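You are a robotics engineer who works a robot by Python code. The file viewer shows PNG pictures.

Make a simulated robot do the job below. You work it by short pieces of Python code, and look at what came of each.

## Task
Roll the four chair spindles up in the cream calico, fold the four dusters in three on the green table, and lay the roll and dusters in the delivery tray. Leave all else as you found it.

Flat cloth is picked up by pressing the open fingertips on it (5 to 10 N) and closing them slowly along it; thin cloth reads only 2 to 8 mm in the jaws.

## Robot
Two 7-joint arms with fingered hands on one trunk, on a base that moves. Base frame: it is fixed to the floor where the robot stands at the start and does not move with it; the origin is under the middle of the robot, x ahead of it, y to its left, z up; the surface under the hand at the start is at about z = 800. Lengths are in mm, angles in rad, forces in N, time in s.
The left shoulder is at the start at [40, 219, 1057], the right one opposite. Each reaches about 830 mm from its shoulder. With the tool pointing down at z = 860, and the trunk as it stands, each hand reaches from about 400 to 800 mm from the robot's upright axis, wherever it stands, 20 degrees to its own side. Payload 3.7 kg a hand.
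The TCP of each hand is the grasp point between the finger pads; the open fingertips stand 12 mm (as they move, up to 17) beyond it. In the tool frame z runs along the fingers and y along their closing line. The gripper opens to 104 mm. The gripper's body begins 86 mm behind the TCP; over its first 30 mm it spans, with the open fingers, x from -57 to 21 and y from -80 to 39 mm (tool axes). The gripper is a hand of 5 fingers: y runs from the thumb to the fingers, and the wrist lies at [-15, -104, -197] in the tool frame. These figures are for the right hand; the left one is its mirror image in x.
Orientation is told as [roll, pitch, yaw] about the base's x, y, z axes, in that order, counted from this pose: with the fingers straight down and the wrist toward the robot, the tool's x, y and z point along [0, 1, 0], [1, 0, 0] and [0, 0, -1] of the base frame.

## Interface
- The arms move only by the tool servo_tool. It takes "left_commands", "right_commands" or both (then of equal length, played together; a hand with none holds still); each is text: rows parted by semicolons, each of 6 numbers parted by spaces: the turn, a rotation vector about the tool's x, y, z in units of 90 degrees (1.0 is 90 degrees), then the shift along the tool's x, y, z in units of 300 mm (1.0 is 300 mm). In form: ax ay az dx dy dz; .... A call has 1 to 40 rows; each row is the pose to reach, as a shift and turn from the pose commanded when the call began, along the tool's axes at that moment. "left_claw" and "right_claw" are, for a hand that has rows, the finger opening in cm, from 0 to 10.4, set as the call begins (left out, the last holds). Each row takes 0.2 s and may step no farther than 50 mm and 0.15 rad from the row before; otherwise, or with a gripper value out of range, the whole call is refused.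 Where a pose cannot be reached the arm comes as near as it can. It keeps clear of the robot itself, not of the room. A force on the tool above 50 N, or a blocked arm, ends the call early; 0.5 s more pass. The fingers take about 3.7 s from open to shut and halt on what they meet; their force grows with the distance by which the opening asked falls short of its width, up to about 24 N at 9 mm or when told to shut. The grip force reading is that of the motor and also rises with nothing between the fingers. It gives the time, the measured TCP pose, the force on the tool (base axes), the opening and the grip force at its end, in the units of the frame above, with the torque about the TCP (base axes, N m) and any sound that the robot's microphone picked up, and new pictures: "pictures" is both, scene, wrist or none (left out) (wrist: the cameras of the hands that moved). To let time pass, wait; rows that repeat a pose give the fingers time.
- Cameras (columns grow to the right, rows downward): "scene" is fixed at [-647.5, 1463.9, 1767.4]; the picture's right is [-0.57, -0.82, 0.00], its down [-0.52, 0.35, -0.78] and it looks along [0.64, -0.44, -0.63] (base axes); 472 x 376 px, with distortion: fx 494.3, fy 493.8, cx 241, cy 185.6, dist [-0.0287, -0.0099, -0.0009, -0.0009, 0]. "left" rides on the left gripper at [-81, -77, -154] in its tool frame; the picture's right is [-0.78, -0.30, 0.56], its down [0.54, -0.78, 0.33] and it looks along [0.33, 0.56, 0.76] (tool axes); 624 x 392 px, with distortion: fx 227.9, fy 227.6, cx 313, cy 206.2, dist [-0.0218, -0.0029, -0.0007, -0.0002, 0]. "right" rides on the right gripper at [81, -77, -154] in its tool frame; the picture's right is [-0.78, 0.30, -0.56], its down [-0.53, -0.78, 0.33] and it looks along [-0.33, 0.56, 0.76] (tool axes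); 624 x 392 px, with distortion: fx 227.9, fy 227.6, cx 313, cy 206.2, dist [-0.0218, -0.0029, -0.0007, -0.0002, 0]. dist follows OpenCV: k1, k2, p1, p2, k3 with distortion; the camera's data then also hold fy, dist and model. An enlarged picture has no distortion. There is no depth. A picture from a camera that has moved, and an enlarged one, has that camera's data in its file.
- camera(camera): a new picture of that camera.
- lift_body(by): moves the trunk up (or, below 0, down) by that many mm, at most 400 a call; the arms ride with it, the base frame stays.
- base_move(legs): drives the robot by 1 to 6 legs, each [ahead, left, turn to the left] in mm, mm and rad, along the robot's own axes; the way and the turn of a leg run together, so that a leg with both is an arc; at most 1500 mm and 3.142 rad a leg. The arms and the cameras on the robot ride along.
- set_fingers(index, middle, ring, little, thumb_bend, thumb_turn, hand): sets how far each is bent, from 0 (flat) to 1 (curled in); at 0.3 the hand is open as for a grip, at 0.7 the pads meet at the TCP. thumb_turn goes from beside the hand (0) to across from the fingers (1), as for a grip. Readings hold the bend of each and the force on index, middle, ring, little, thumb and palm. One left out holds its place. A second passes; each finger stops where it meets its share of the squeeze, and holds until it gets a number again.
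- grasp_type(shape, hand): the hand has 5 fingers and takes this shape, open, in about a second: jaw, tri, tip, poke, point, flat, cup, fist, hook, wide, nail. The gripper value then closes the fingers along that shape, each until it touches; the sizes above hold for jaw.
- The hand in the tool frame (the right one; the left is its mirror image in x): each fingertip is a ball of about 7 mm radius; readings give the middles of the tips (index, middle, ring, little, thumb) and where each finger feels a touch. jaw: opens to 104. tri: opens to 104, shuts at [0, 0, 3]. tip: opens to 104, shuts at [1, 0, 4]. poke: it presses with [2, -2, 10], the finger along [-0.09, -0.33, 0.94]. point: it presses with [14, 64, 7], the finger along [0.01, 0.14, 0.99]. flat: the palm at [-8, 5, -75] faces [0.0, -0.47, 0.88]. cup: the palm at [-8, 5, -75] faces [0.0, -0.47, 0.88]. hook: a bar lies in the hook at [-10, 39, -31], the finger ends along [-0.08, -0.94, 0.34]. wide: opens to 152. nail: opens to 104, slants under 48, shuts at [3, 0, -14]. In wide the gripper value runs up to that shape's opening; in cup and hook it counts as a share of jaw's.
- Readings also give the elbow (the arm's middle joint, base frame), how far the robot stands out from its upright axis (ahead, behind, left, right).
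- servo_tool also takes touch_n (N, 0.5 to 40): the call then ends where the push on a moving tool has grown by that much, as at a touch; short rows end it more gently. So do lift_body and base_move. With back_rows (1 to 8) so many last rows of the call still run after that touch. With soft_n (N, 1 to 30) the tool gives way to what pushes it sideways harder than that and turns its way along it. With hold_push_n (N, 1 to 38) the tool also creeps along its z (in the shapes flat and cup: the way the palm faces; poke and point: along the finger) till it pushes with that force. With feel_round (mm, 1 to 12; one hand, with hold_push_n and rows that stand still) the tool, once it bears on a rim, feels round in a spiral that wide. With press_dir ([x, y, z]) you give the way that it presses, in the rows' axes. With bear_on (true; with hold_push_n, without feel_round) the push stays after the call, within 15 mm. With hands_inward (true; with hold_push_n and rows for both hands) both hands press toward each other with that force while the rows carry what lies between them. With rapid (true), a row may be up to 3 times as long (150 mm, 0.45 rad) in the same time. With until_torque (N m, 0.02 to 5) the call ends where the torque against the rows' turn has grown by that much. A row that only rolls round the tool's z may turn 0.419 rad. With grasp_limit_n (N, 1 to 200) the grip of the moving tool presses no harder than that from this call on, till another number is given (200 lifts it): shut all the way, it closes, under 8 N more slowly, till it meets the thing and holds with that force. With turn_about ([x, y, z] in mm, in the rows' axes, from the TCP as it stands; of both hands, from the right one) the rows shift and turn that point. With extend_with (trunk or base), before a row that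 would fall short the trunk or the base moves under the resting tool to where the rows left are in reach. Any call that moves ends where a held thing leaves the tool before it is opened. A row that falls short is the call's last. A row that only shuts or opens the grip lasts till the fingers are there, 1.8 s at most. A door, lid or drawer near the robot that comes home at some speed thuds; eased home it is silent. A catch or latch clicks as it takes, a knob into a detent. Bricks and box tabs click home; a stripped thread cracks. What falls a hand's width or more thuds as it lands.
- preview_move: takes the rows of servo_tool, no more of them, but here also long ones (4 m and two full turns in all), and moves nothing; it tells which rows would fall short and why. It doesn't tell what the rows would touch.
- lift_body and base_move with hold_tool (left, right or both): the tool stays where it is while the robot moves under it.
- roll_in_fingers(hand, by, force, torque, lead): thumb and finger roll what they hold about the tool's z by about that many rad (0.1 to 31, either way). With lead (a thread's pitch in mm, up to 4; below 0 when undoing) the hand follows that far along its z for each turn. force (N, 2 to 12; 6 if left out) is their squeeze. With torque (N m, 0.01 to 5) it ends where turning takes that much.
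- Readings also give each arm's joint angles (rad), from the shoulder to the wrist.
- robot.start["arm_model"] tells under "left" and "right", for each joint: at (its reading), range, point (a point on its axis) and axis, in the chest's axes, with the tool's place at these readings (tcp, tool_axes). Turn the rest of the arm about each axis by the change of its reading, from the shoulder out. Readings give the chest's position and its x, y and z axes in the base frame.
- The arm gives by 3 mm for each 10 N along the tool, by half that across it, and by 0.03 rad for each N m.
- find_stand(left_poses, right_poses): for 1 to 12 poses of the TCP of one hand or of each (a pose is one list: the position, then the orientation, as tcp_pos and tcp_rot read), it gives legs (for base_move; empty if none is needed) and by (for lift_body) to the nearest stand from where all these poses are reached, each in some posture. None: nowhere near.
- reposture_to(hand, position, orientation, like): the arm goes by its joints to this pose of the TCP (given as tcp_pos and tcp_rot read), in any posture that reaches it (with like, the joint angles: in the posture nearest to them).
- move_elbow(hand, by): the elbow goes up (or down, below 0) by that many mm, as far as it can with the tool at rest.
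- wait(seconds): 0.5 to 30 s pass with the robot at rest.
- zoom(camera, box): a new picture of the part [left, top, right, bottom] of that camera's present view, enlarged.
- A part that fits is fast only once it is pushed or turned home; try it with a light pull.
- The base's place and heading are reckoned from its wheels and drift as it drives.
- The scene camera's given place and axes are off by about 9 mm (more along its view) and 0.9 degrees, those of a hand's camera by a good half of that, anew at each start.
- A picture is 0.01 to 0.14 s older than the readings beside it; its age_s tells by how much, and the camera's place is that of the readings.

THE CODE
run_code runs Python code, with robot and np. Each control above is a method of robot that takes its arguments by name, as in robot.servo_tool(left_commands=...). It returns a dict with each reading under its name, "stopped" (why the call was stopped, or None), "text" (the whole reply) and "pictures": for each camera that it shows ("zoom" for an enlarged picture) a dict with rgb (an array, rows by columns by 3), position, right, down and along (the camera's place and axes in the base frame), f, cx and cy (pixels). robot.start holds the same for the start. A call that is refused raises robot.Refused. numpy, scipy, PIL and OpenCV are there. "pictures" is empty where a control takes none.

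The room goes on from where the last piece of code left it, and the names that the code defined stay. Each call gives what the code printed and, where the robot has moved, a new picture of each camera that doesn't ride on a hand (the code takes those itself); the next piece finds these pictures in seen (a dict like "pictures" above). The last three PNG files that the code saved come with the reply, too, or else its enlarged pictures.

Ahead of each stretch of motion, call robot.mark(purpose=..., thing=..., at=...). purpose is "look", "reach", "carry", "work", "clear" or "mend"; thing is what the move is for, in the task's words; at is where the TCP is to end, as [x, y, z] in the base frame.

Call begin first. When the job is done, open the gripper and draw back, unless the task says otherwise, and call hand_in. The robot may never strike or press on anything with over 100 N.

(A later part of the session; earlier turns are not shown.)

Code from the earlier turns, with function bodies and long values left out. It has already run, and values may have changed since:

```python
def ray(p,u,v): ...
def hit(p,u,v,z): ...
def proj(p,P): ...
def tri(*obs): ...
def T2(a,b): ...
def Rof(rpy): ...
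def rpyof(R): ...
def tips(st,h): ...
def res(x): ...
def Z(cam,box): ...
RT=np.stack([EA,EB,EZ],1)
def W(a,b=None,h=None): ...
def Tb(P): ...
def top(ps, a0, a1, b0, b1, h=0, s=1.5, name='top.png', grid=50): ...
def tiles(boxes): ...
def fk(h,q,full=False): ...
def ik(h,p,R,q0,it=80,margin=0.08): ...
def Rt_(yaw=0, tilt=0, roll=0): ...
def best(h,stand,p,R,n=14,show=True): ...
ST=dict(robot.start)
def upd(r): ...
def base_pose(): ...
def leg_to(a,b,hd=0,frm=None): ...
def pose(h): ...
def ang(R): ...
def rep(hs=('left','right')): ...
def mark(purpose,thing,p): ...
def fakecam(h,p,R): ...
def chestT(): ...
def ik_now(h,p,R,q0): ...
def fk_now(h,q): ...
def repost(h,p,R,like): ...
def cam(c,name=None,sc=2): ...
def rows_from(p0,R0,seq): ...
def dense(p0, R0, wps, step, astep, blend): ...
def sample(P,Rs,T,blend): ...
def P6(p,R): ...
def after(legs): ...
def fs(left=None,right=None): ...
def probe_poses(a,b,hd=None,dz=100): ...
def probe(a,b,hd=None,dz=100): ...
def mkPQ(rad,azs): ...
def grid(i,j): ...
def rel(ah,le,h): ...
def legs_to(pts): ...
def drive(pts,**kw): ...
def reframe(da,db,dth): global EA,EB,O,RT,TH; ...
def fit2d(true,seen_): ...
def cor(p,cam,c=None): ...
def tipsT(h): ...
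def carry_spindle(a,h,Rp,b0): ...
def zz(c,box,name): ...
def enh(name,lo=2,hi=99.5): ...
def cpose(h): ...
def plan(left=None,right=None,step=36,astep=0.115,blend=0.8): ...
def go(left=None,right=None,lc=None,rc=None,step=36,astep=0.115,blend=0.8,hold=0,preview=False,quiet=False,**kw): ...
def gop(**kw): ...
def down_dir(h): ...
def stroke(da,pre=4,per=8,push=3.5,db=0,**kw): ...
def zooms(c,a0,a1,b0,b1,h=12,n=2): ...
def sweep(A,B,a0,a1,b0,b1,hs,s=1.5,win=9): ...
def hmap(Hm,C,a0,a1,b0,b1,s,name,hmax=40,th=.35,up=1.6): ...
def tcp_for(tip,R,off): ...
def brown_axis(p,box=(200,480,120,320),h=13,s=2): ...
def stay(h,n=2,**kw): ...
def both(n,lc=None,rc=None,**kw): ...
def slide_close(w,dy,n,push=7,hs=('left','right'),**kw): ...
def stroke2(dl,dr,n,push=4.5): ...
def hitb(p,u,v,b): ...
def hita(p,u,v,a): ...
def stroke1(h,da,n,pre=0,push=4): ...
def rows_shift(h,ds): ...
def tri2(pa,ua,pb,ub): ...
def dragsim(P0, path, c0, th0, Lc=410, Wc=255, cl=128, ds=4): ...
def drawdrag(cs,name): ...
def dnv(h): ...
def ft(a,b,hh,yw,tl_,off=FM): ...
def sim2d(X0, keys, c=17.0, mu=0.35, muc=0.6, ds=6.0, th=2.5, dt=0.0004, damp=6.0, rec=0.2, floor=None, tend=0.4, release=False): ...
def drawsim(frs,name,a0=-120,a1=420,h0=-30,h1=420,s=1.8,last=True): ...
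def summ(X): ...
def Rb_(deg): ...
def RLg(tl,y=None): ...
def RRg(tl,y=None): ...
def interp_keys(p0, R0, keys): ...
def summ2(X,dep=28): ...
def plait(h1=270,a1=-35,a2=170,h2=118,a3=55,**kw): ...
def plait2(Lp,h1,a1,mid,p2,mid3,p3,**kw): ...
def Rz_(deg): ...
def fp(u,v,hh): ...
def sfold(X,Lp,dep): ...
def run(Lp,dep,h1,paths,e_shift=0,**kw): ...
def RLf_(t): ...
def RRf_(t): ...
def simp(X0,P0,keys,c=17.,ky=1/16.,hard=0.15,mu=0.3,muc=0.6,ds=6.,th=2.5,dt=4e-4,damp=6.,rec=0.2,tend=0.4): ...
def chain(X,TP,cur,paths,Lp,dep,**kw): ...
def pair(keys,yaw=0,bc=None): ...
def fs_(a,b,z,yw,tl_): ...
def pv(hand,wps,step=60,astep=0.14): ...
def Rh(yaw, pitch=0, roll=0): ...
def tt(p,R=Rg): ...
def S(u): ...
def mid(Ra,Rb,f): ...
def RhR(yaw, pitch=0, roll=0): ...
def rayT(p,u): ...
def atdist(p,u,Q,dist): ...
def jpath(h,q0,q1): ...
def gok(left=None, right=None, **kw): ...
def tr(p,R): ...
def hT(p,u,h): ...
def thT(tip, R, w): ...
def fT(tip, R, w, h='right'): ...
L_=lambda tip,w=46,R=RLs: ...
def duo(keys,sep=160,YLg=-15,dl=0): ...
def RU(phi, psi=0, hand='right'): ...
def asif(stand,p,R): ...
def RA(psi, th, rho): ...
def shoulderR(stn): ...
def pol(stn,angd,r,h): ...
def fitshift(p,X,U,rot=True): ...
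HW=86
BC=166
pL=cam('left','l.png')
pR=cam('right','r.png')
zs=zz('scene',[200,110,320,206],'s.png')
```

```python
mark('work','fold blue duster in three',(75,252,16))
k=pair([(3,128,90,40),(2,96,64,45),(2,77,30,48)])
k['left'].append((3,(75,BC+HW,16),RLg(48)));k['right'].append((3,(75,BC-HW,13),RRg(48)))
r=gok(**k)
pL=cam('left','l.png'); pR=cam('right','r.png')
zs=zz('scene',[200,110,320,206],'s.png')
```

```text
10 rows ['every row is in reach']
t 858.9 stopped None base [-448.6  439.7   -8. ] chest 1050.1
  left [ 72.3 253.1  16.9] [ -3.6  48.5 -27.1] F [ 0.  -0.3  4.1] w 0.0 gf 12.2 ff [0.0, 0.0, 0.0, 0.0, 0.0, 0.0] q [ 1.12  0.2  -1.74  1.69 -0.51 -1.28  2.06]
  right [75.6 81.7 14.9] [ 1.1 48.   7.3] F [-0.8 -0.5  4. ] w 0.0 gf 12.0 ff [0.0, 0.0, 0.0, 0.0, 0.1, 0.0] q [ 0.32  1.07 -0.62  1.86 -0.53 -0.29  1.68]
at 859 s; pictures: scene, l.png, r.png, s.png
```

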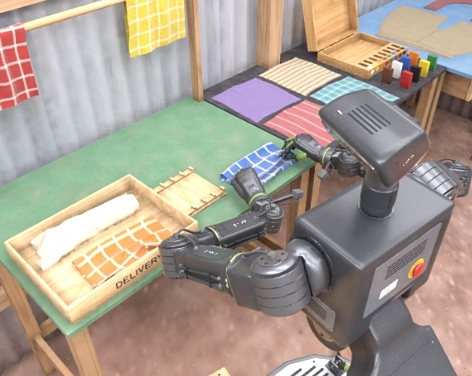

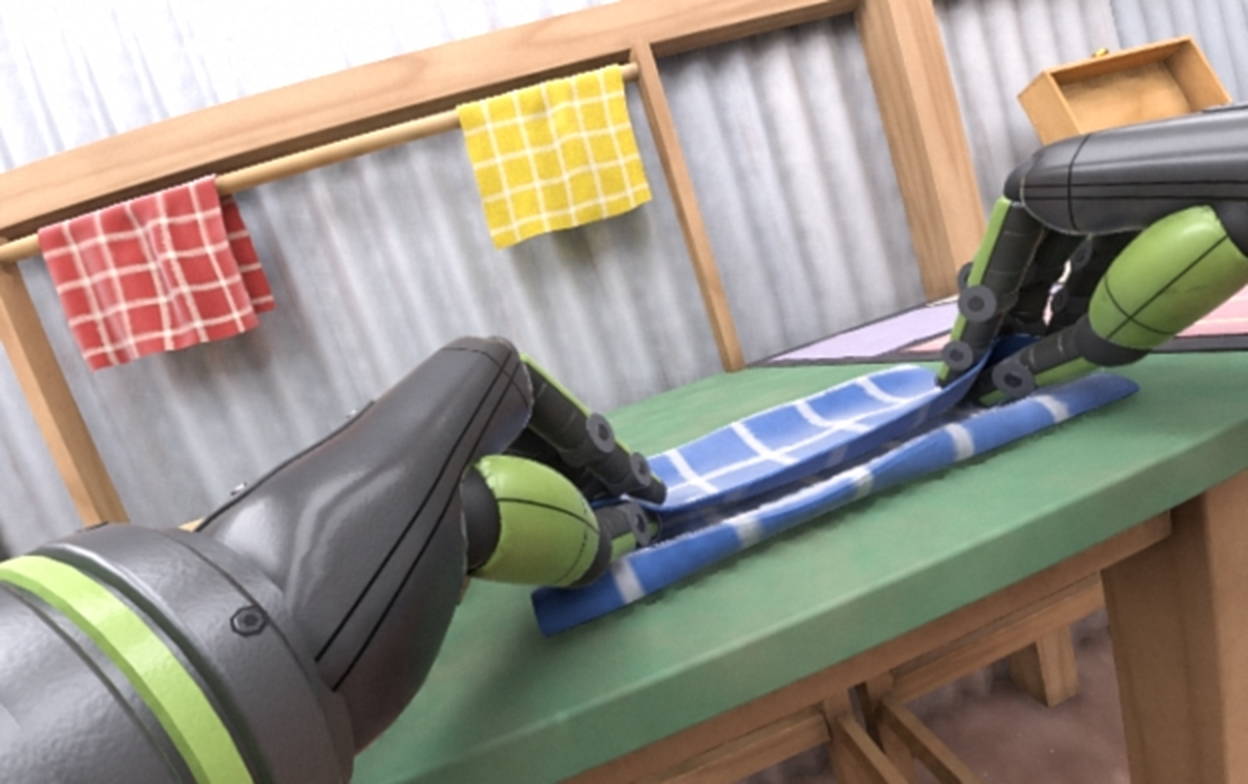

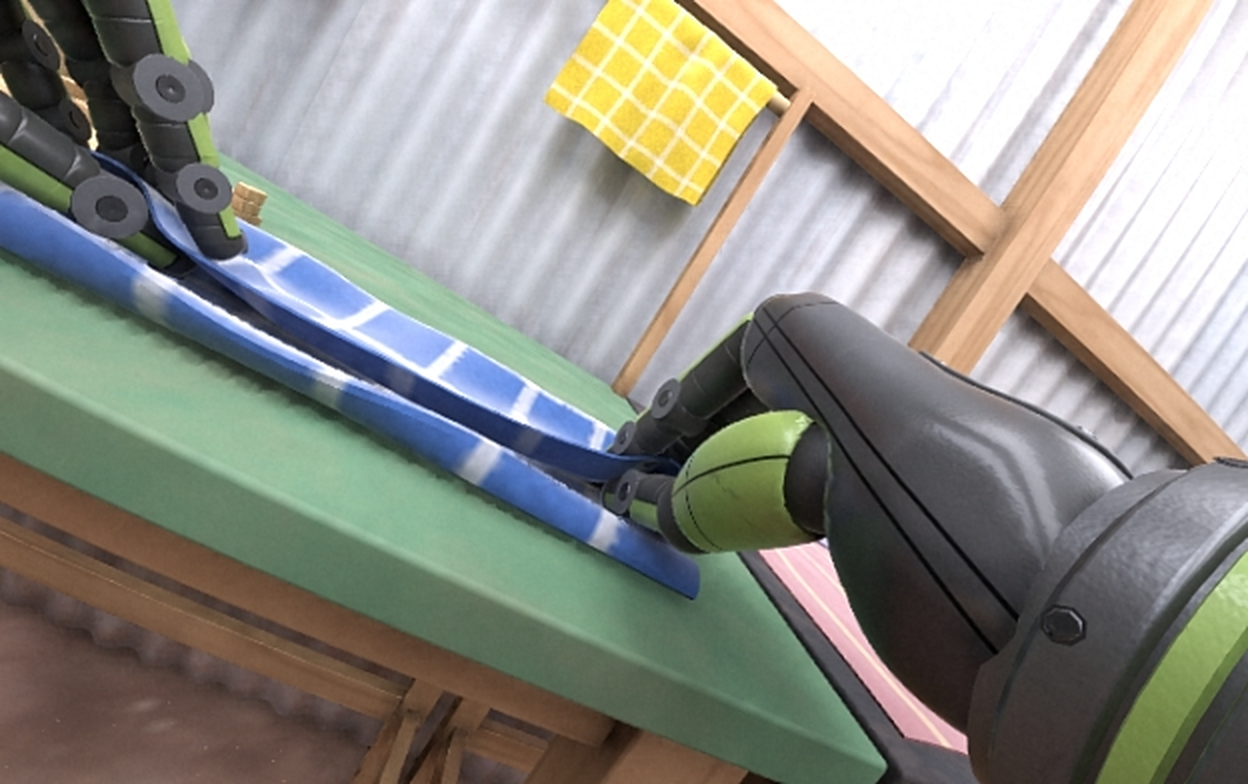

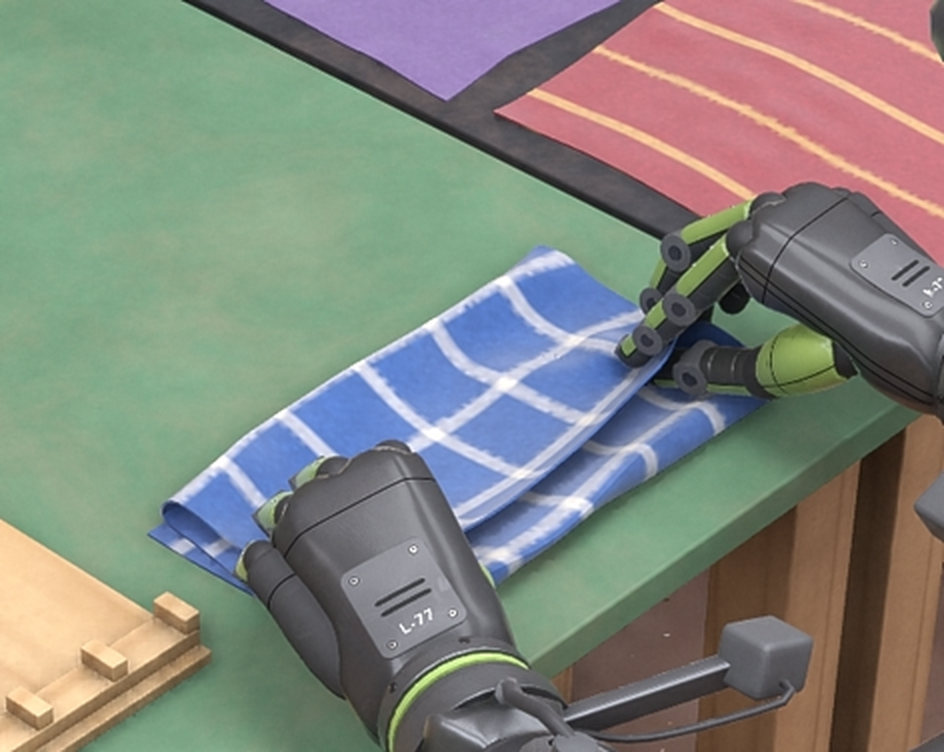

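```python
mark('work','slide folded blue duster to the edge',(17,252,14))
r=gok(left=[(1,(73,BC+HW,14),RLg(48)),(6,(18,BC+HW,14),RLg(48))],right=[(1,(73,BC-HW,11),RRg(48)),(6,(15,BC-HW,11),RRg(48))])
pL=cam('left','l.png'); pR=cam('right','r.png')
zs=zz('scene',[215,125,315,205],'s.png')
```

```text
7 rows ['every row is in reach']
t 860.7 stopped None base [-448.6  439.7   -8. ] chest 1050.8
  left [ 16.3 253.3  16.5] [ -3.6  48.9 -27.1] F [1.1 0.4 5.7] w 0.0 gf 11.3 ff [0.1, 0.0, 0.0, 0.1, 0.1, 0.0] q [ 1.07  0.18 -1.78  1.83 -0.56 -1.44  2.01]
  right [15.9 81.9 14.2] [ 1.1 48.2  7.4] F [ 0.3 -0.6  5.6] w 0.0 gf 12.1 ff [0.0, 0.0, 0.0, 0.0, 0.0, 0.0] q [-0.04  1.14 -0.35  2.04 -0.7  -0.31  1.83]
at 861 s; pictures: scene, l.png, r.png, s.png
```

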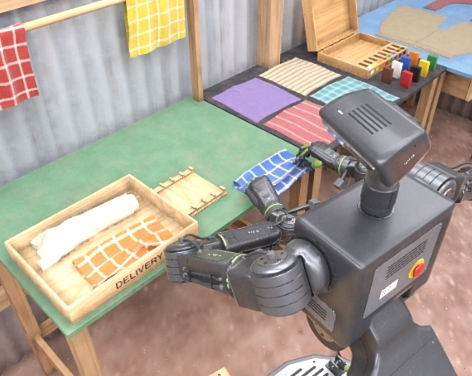

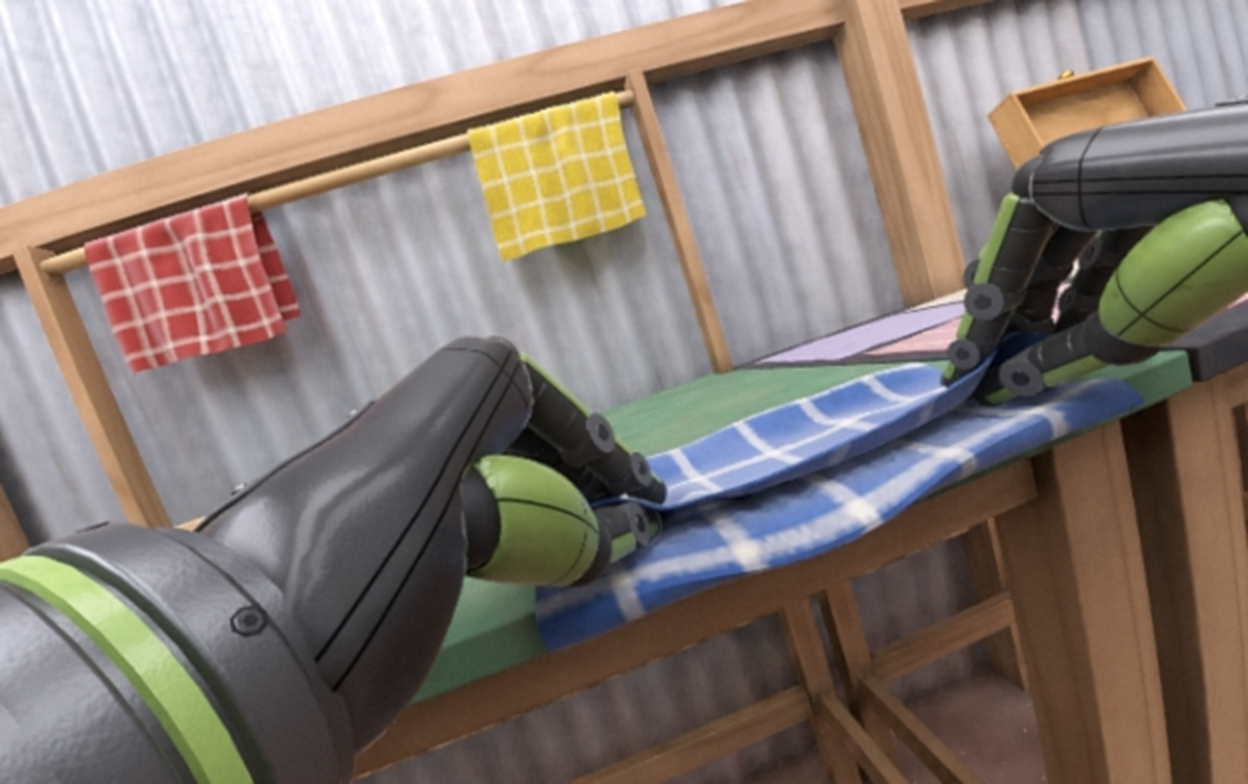

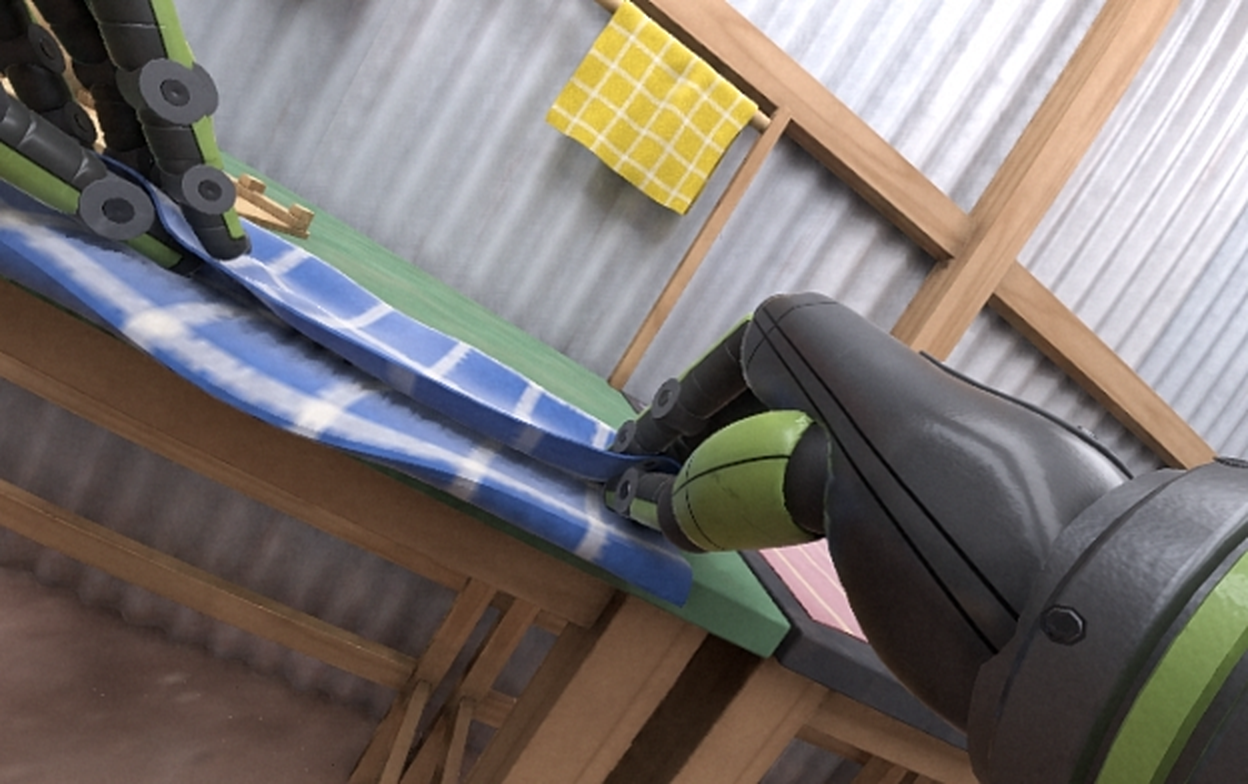

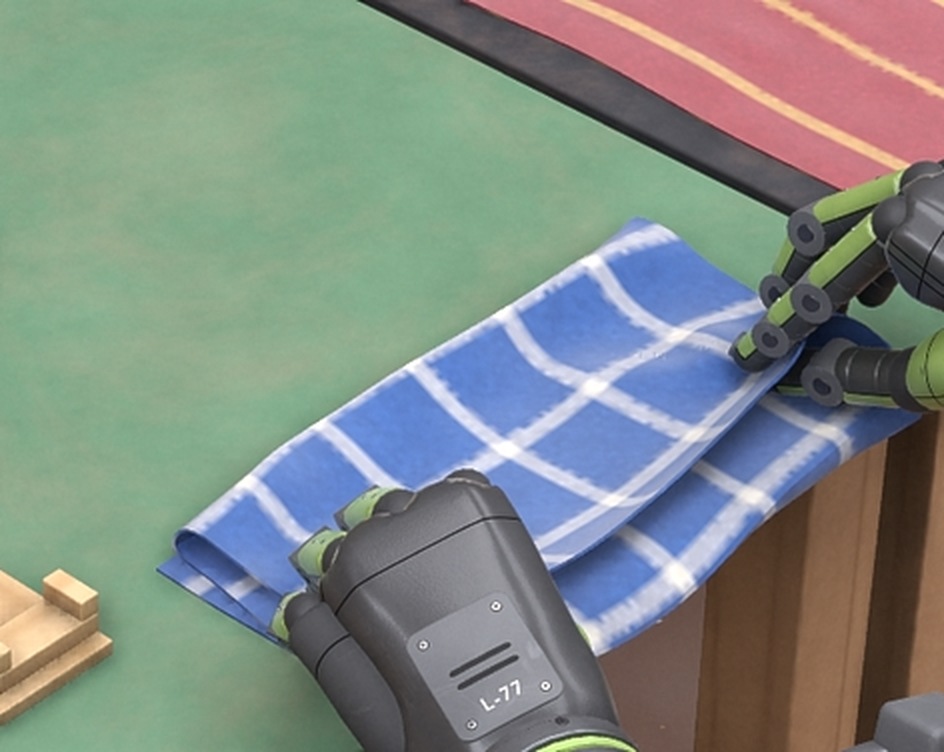

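```python
for nm,ul,ur in (('s4',(750,565),(138,342)),('s3',(872,525),(308,435)),('s2',(966,474),(465,497)),('s1',(1060,437),(588,557)),('corner',(1143,403),(684,605)),('tblcorner',(1186,352),(788,625))):
    print(nm,tri2(pL,ul,pR,ur))
```

```text
s4 (array([-28., 225.,  -2.]), 0.0)
s3 (array([-27., 181.,  -6.]), 2.0)
s2 (array([-20., 136.,  -5.]), 3.2)
s1 (array([-19.,  92.,  -7.]), 4.9)
corner (array([-22.,  55.,  -6.]), 5.4)
tblcorner (array([-6.,  1., -2.]), 5.4)
at 861 s; pictures: none, as the robot has not moved
```

```python
br=BC-HW
r=gok(left=[(2,(14,BC+HW,14),RLg(48)),(1,(14,BC+HW,14),RLg(48)),(2,(14,BC+HW,14),RLg(48))],right=[(2,(7,br,11),RRg(48)),(1,(6,br,20),RRg(52)),(2,(-8,br+2,26),RRg(62))],quiet=True)
mark('reach','folded blue duster at its fold',(-55,92,-3))
r=gok(right=[(1,(-9,br+2,28),RRg(64)),(1,(-12,br+2,32),RRg(67)),(1,(-26,br+3,35),RRg(70)),(1,(-45,br+4,36),RRg(74)),(1,(-58,br+6,30),RRg(78)),(3,(-55,92,-3),RRg(85))],rc=46)
rep(['left'])
pL=cam('left','l.png'); pR=cam('right','r.png')
zs=zz('scene',[215,125,315,205],'s.png')
```

```text
5 rows ['every row is in reach']
8 rows ['every row is in reach']
t 864.8 stopped None base [-448.5  439.7   -8. ] chest 1050.8
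  right [-55.2  93.9  -2.2] [ 8.9 84.9 -1. ] F [ 0.6 -0.2  2.4] w 44.8 gf 0.0 ff [0.0, 0.1, 0.0, 0.0, 0.0, 0.1] q [-0.25  0.04  0.43  1.75 -0.64  0.89  0.97]
t 864.8 stopped None base [-448.5  439.7   -8. ] chest 1050.8
  left [ 11.2 252.8  16.5] [ -3.7  48.9 -27.2] F [ 0.7 -0.4  5.5] w 0.0 gf 12.0 ff [0.1, 0.0, 0.1, 0.1, 0.1, 0.0] q [ 1.07  0.17 -1.78  1.84 -0.56 -1.45  2.  ]
at 865 s; pictures: scene, l.png, r.png, s.png
```

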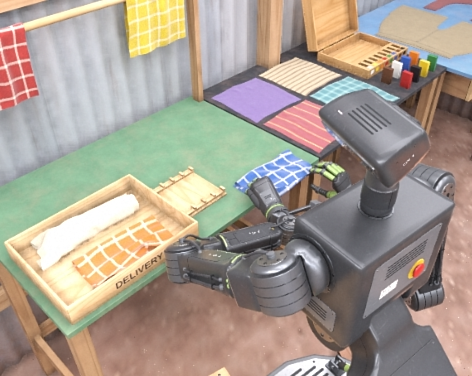

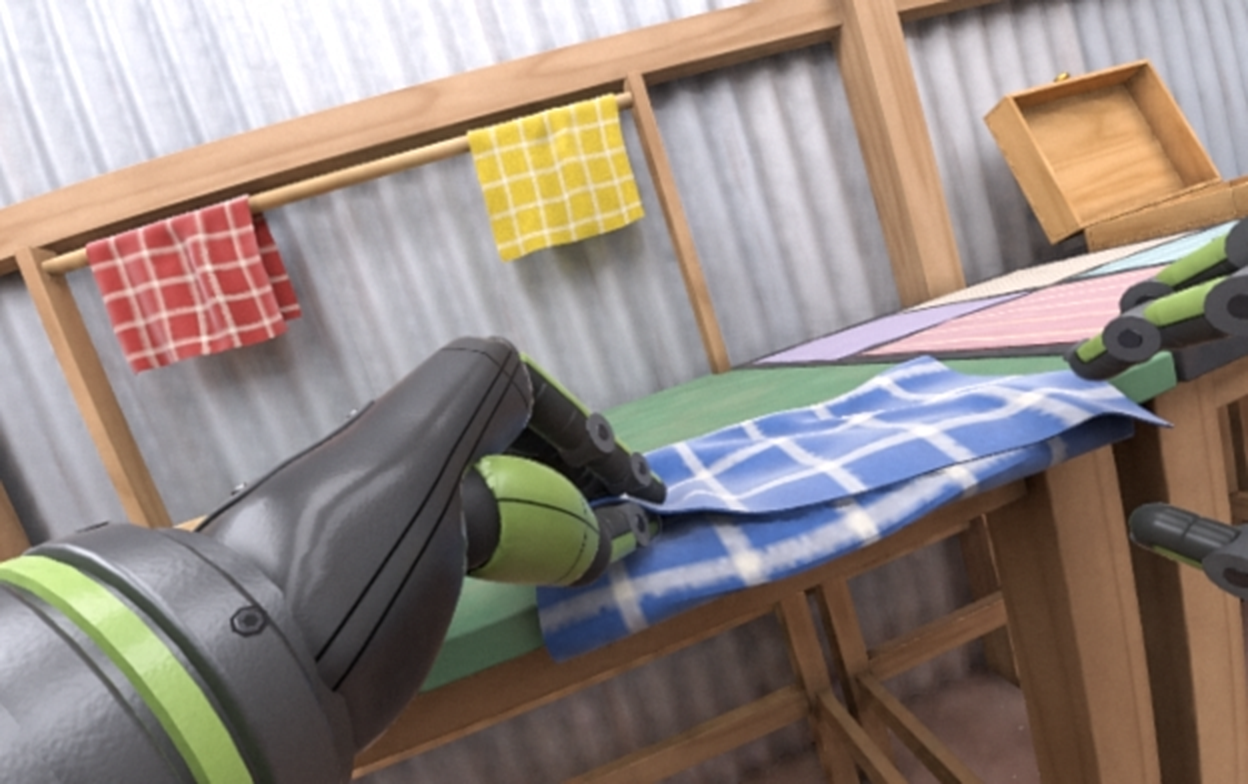

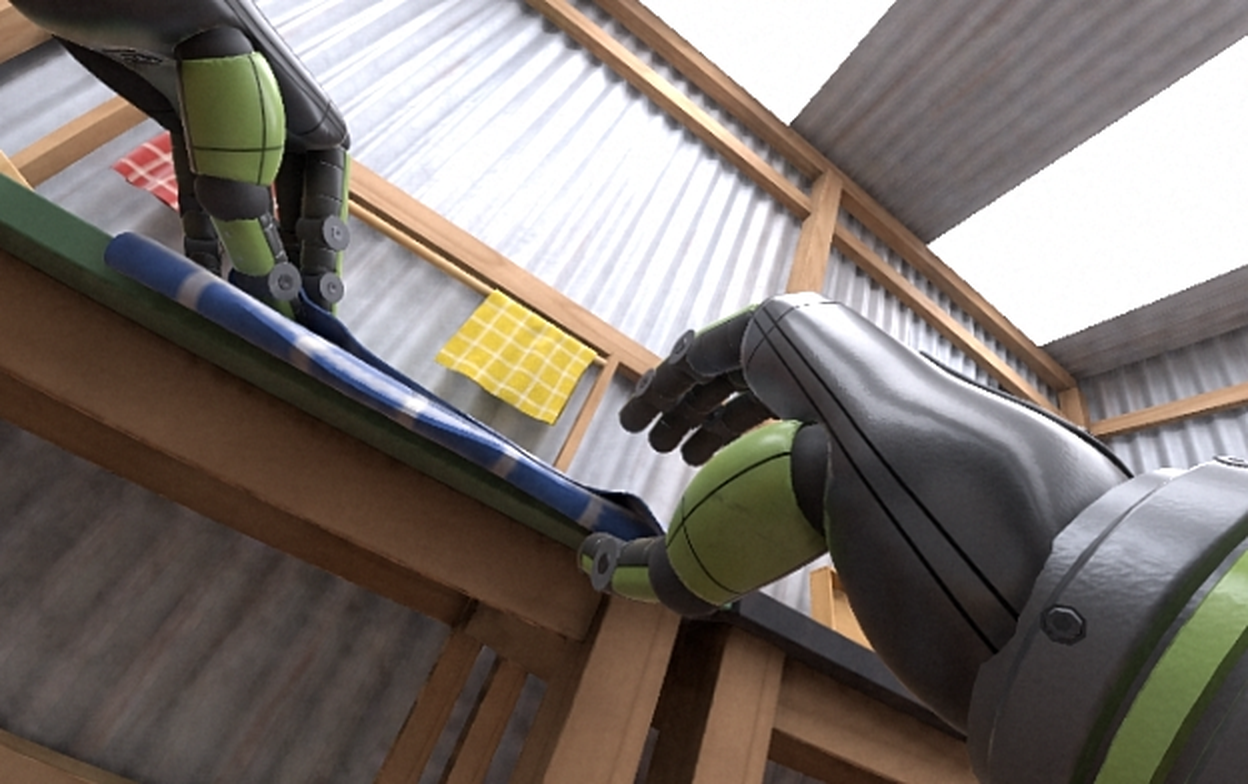

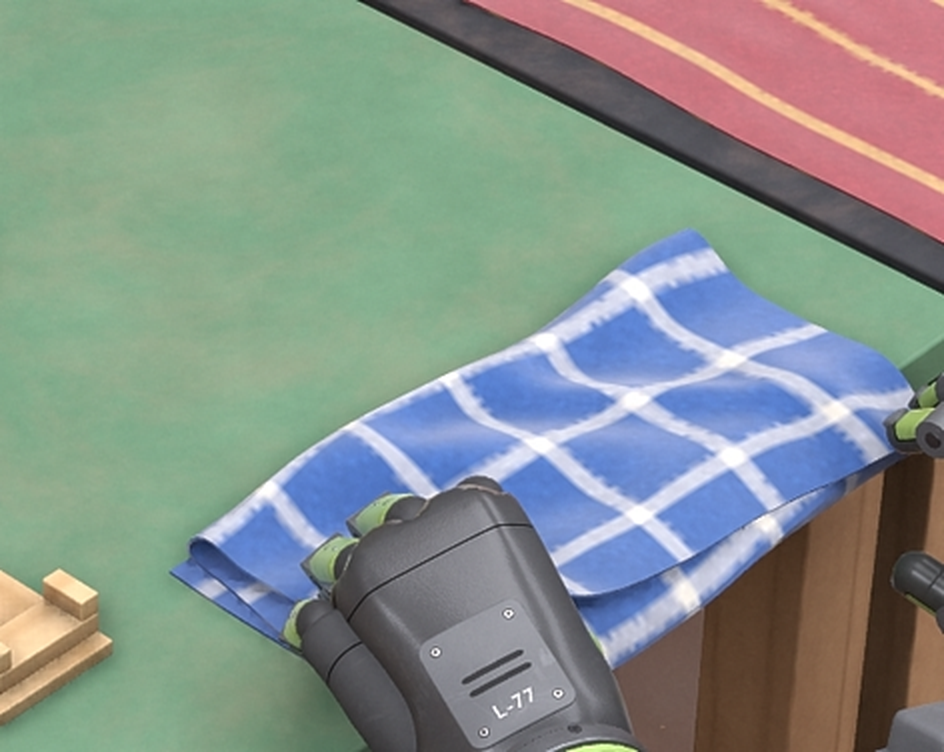

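```python
for nm,ul,ur in (('s4',(752,584),(297,362)),('s3',(868,540),(402,424)),('s2',(968,490),(497,477)),('s1',(1056,464),(585,527)),('s5',(632,630),(183,304))):
    print(nm,tri2(pL,ul,pR,ur))
print('hem s1',hitb(pL,1078/2,425/2,92).round(0),'hem corner',hitb(pL,1172/2,425/2,55).round(0))
print('edge top',[hT(pR,u,0) for u in ((0,173),(60,209))], [hita(pR,u[0]/2,u[1]/2,-6).round(0) for u in ((0,173),(0,228),(300,395),(560,540))])
print(tipsT('right'))
```

```text
s4 (array([-28., 226., -12.]), 1.6)
s3 (array([-28., 182., -14.]), 1.9)
s2 (array([-26., 138., -14.]), 4.1)
s1 (array([-26.,  97., -18.]), 1.1)
s5 (array([-26., 269., -12.]), 2.5)
hem s1 [-33.  92.  -4.] hem corner [-37.  55. -17.]
edge top [array([-17., 356.,   0.]), array([-15., 334.,   0.])] [array([ -6., 367.,   4.]), array([ -6., 349., -15.]), array([ -6., 226., -18.]), array([ -6.,  99., -23.])]
[[-49.23415591 100.68843548  26.90208681]
 [-47.17732281  83.00360514  27.06399275]
 [-48.3808865   67.59447266  28.28467726]
 [-57.85591787  50.43708925  31.76289162]
 [-54.8398292   93.15677174 -33.54202348]]
at 865 s; pictures: none, as the robot has not moved
```

```python
R85=RRg(85)
r=gok(right=[(3,(-17,92,-3),R85)],quiet=True)
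print(tipsT('right').round(1))
r=gok(right=[(3,(-17,92,0),R85),(4,(-18,92,4),R85),(3,(-18,92,4),R85)],rc=0,grasp_limit_n=14)
print(tipsT('right').round(1))
pL=cam('left','l.png'); pR=cam('right','r.png')
zs=zz('scene',[215,125,315,205],'s.png')
```

```text
3 rows ['every row is in reach']
[[-11.3 100.4  26.6]
 [ -9.1  82.8  26.7]
 [-10.3  67.3  27.9]
 [-19.6  50.1  31.4]
 [-17.   93.  -33.8]]
10 rows ['every row is in reach']
t 868.6 stopped None base [-448.6  439.7   -8. ] chest 1050.7
  right [-18.6  93.2   5.4] [ 8.7 85.  -0.7] F [-0.2  0.1  4.7] w 0.0 gf 14.7 ff [0.0, 0.1, 0.0, 0.0, 0.0, 0.0] q [-0.21  0.22  0.23  1.7  -0.35  0.74  0.74]
[[-13.7  99.7  10.6]
 [-11.7  83.   11.5]
 [-13.4  65.8   7.9]
 [-24.5  49.7   8.6]
 [-16.   94.3  -4.4]]
at 869 s; pictures: scene, l.png, r.png, s.png
```

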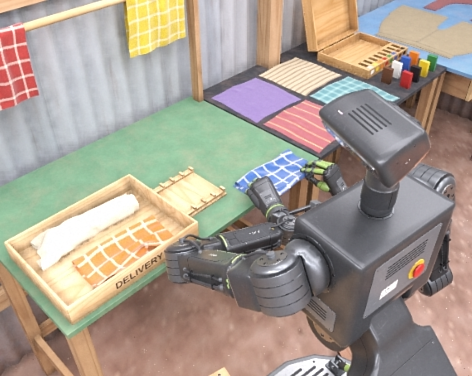

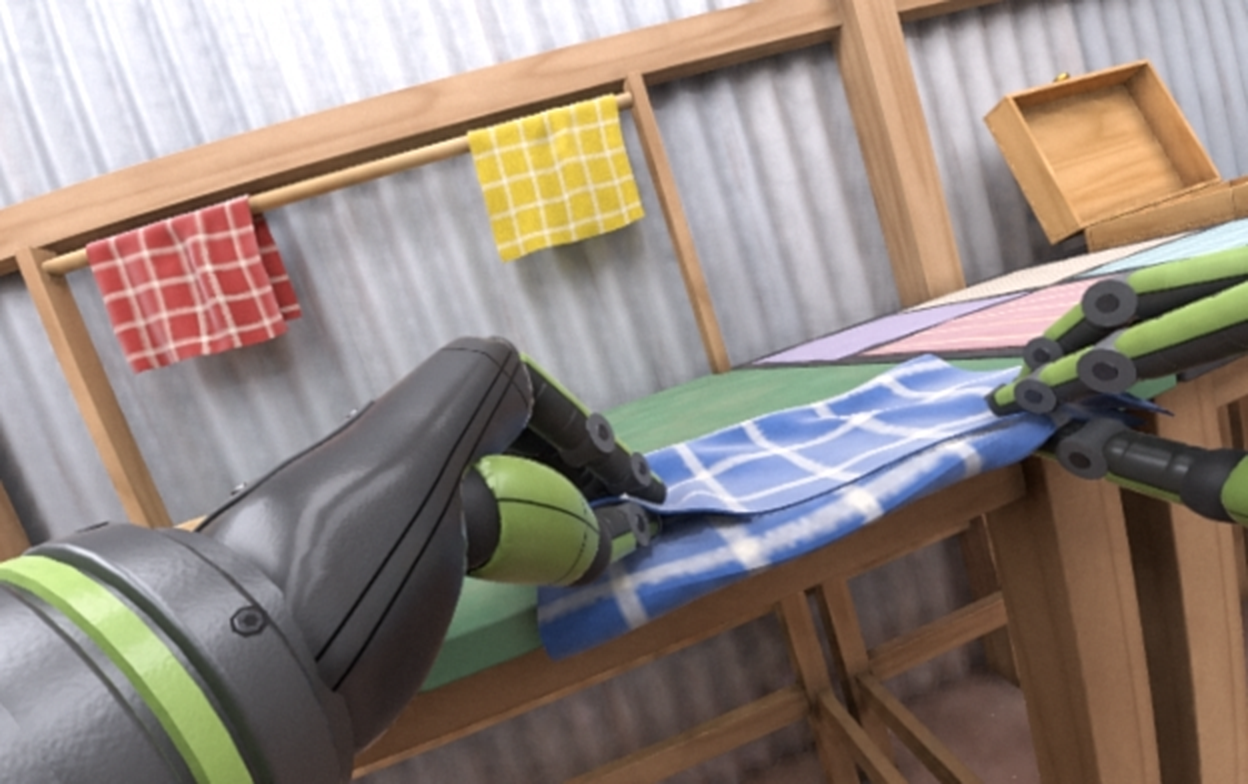

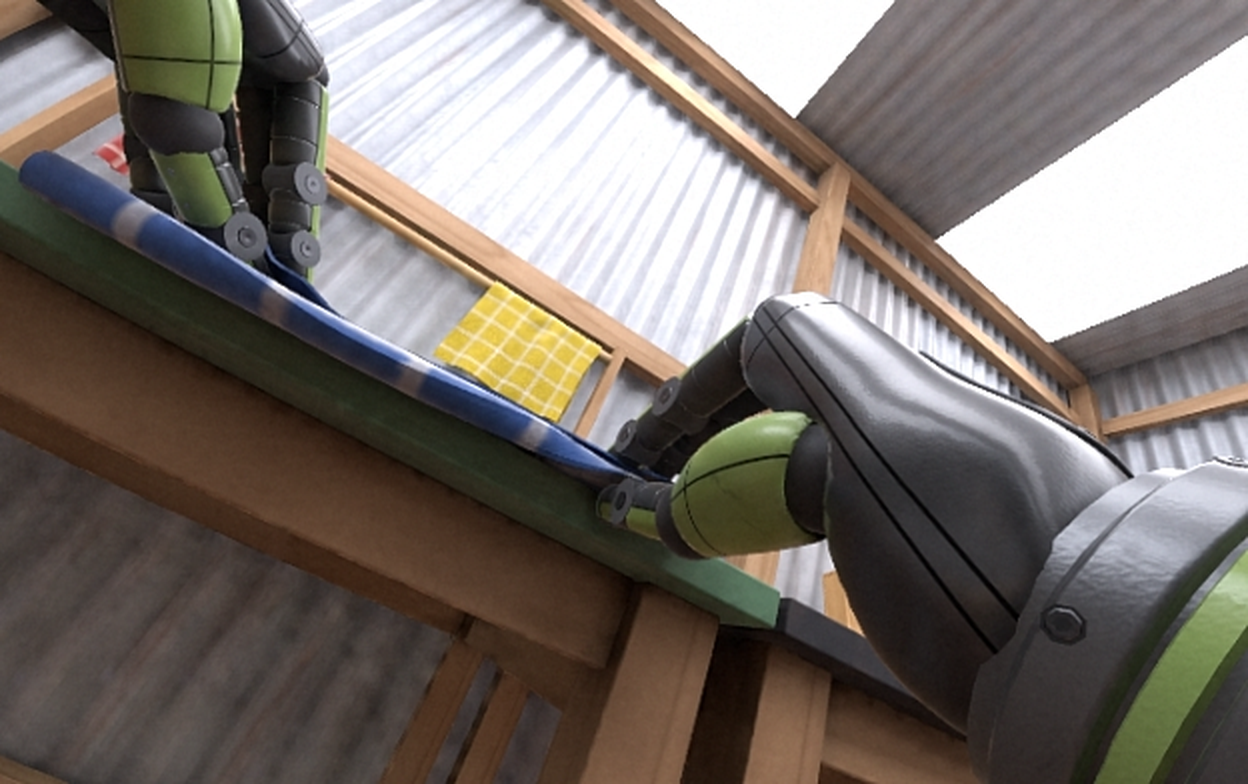

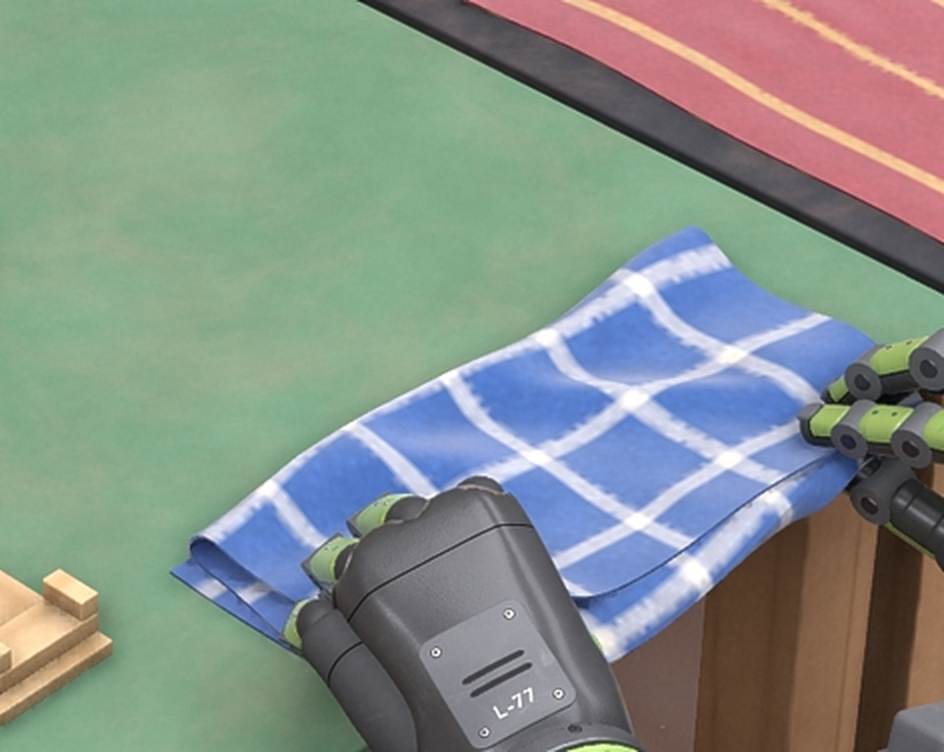

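```python
bl=BC+HW
mark('work','fold blue duster in three',(-6,bl,28))
r=gok(left=[(1,(13,bl,23),RLg(52,-29)),(2,(-7,bl+2,28),RLg(62,-27))],quiet=True)
mark('reach','folded blue duster at its fold',(-53,258,-3))
r=gok(left=[(1,(-8,bl+2,30),RLg(64,-26)),(1,(-11,bl+2,34),RLg(67,-25)),(1,(-25,bl+3,37),RLg(70,-23)),(1,(-44,bl+4,38),RLg(74,-21)),(1,(-57,bl+5,32),RLg(78,-19)),(3,(-53,258,-3),RLg(85,-15))],lc=46)
pL=cam('left','l.png'); pR=cam('right','r.png')
zs=zz('scene',[215,125,315,205],'s.png')
print(tipsT('left').round(1))
```

```text
3 rows ['every row is in reach']
8 rows ['every row is in reach']
t 872.3 stopped None base [-448.5  439.7   -8. ] chest 1051.0
  left [-55.3 259.2  -3.5] [-14.2  85.   -0.8] F [ 1.1 -0.7  3.6] w 44.5 gf 0.0 ff [0.0, 0.1, 0.1, 0.0, 0.0, 0.1] q [ 0.66 -0.02 -1.81  1.41 -1.45 -1.69  1.8 ]
[[-50.7 251.6  25.7]
 [-46.7 268.2  26.3]
 [-46.2 284.9  26.2]
 [-53.  303.   29.4]
 [-55.7 259.3 -34.8]]
at 872 s; pictures: scene, l.png, r.png, s.png
```

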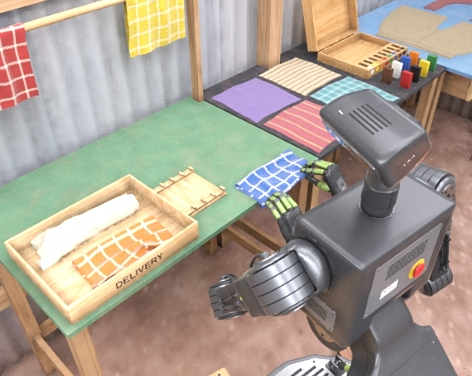

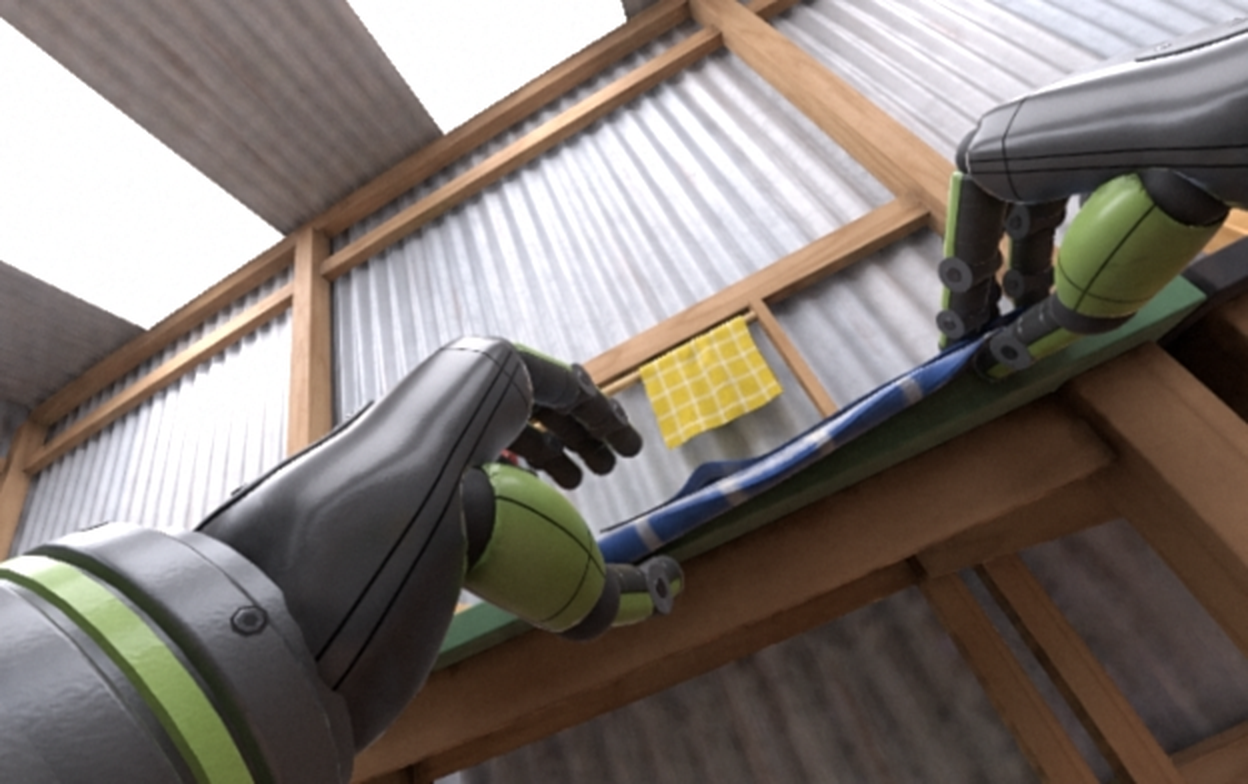

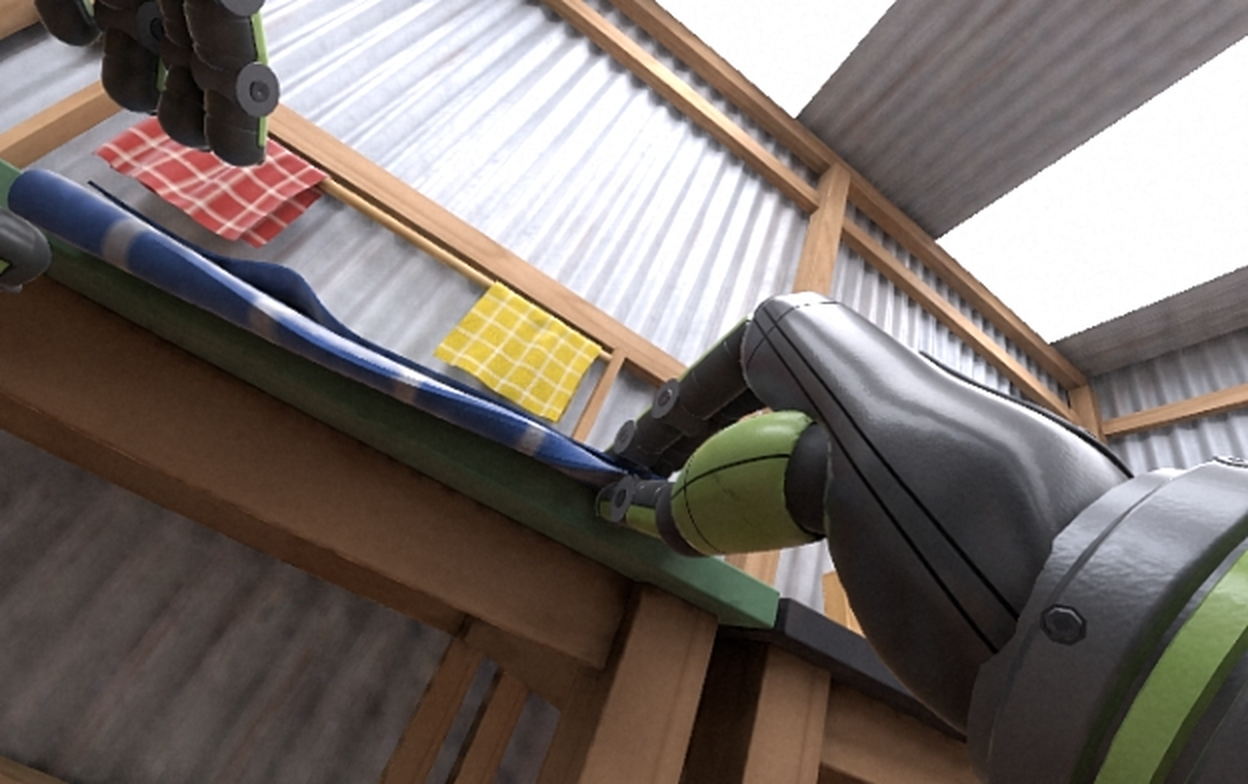

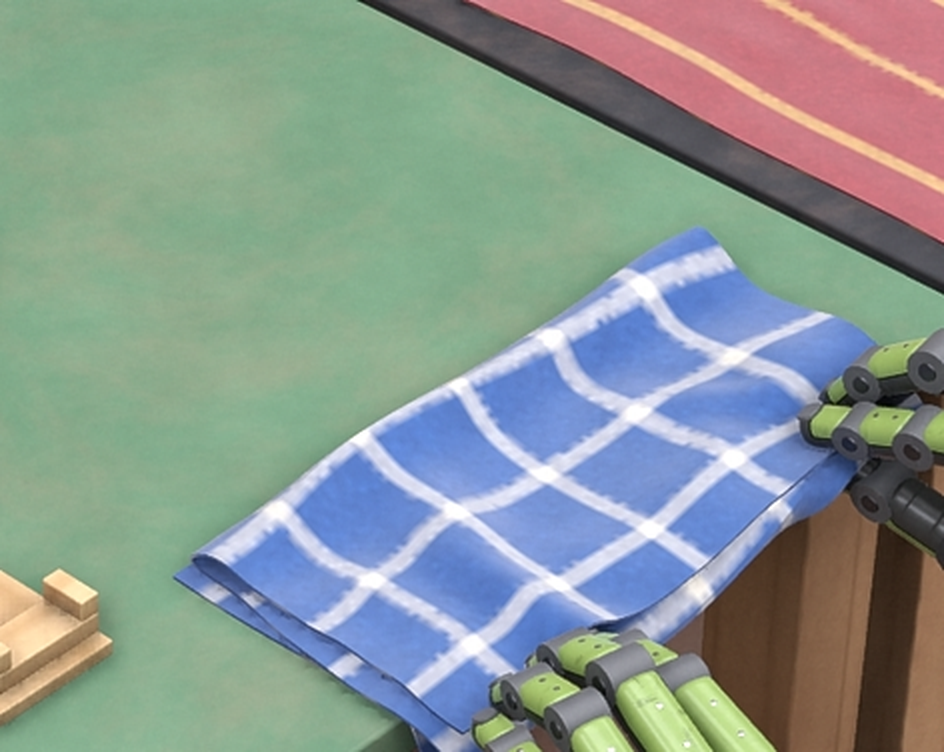

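```python
L85=RLg(85,-15)
r=gok(left=[(3,(-13.5,258,-3),L85)],quiet=True)
print(tipsT('left').round(1), (np.array(ST['left_force'])@RT).round(1))
r=gok(left=[(3,(-13.5,258,0),L85),(4,(-15,258,5),L85),(3,(-15,258,5),L85)],lc=0,grasp_limit_n=14)
print(tipsT('left').round(1))
pL=cam('left','l.png'); pR=cam('right','r.png')
zs=zz('scene',[215,125,315,205],'s.png')
```

```text
3 rows ['every row is in reach']
[[-10.  252.1  26.1]
 [ -6.  268.6  26.8]
 [ -5.5 285.4  26.7]
 [-12.3 303.5  29.9]
 [-14.9 259.9 -34.3]] [ 1.1 -0.7  3.3]
10 rows ['every row is in reach']
t 875.9 stopped None base [-448.6  439.7   -8. ] chest 1051.0
  left [-17.4 259.1   6.3] [-17.6  85.2   2.7] F [-0.2 -0.4  7. ] w 0.0 gf 14.0 ff [0.0, 0.1, 0.1, 0.0, 12.4, 0.1] q [ 0.71  0.   -1.76  1.39 -1.42 -1.62  1.84]
[[-16.4 252.2   4.2]
 [ -9.3 267.9   9.1]
 [ -8.8 285.9  10.4]
 [-18.  303.9   8.6]
 [-14.9 259.3 -13.6]]
at 876 s; pictures: scene, l.png, r.png, s.png
```

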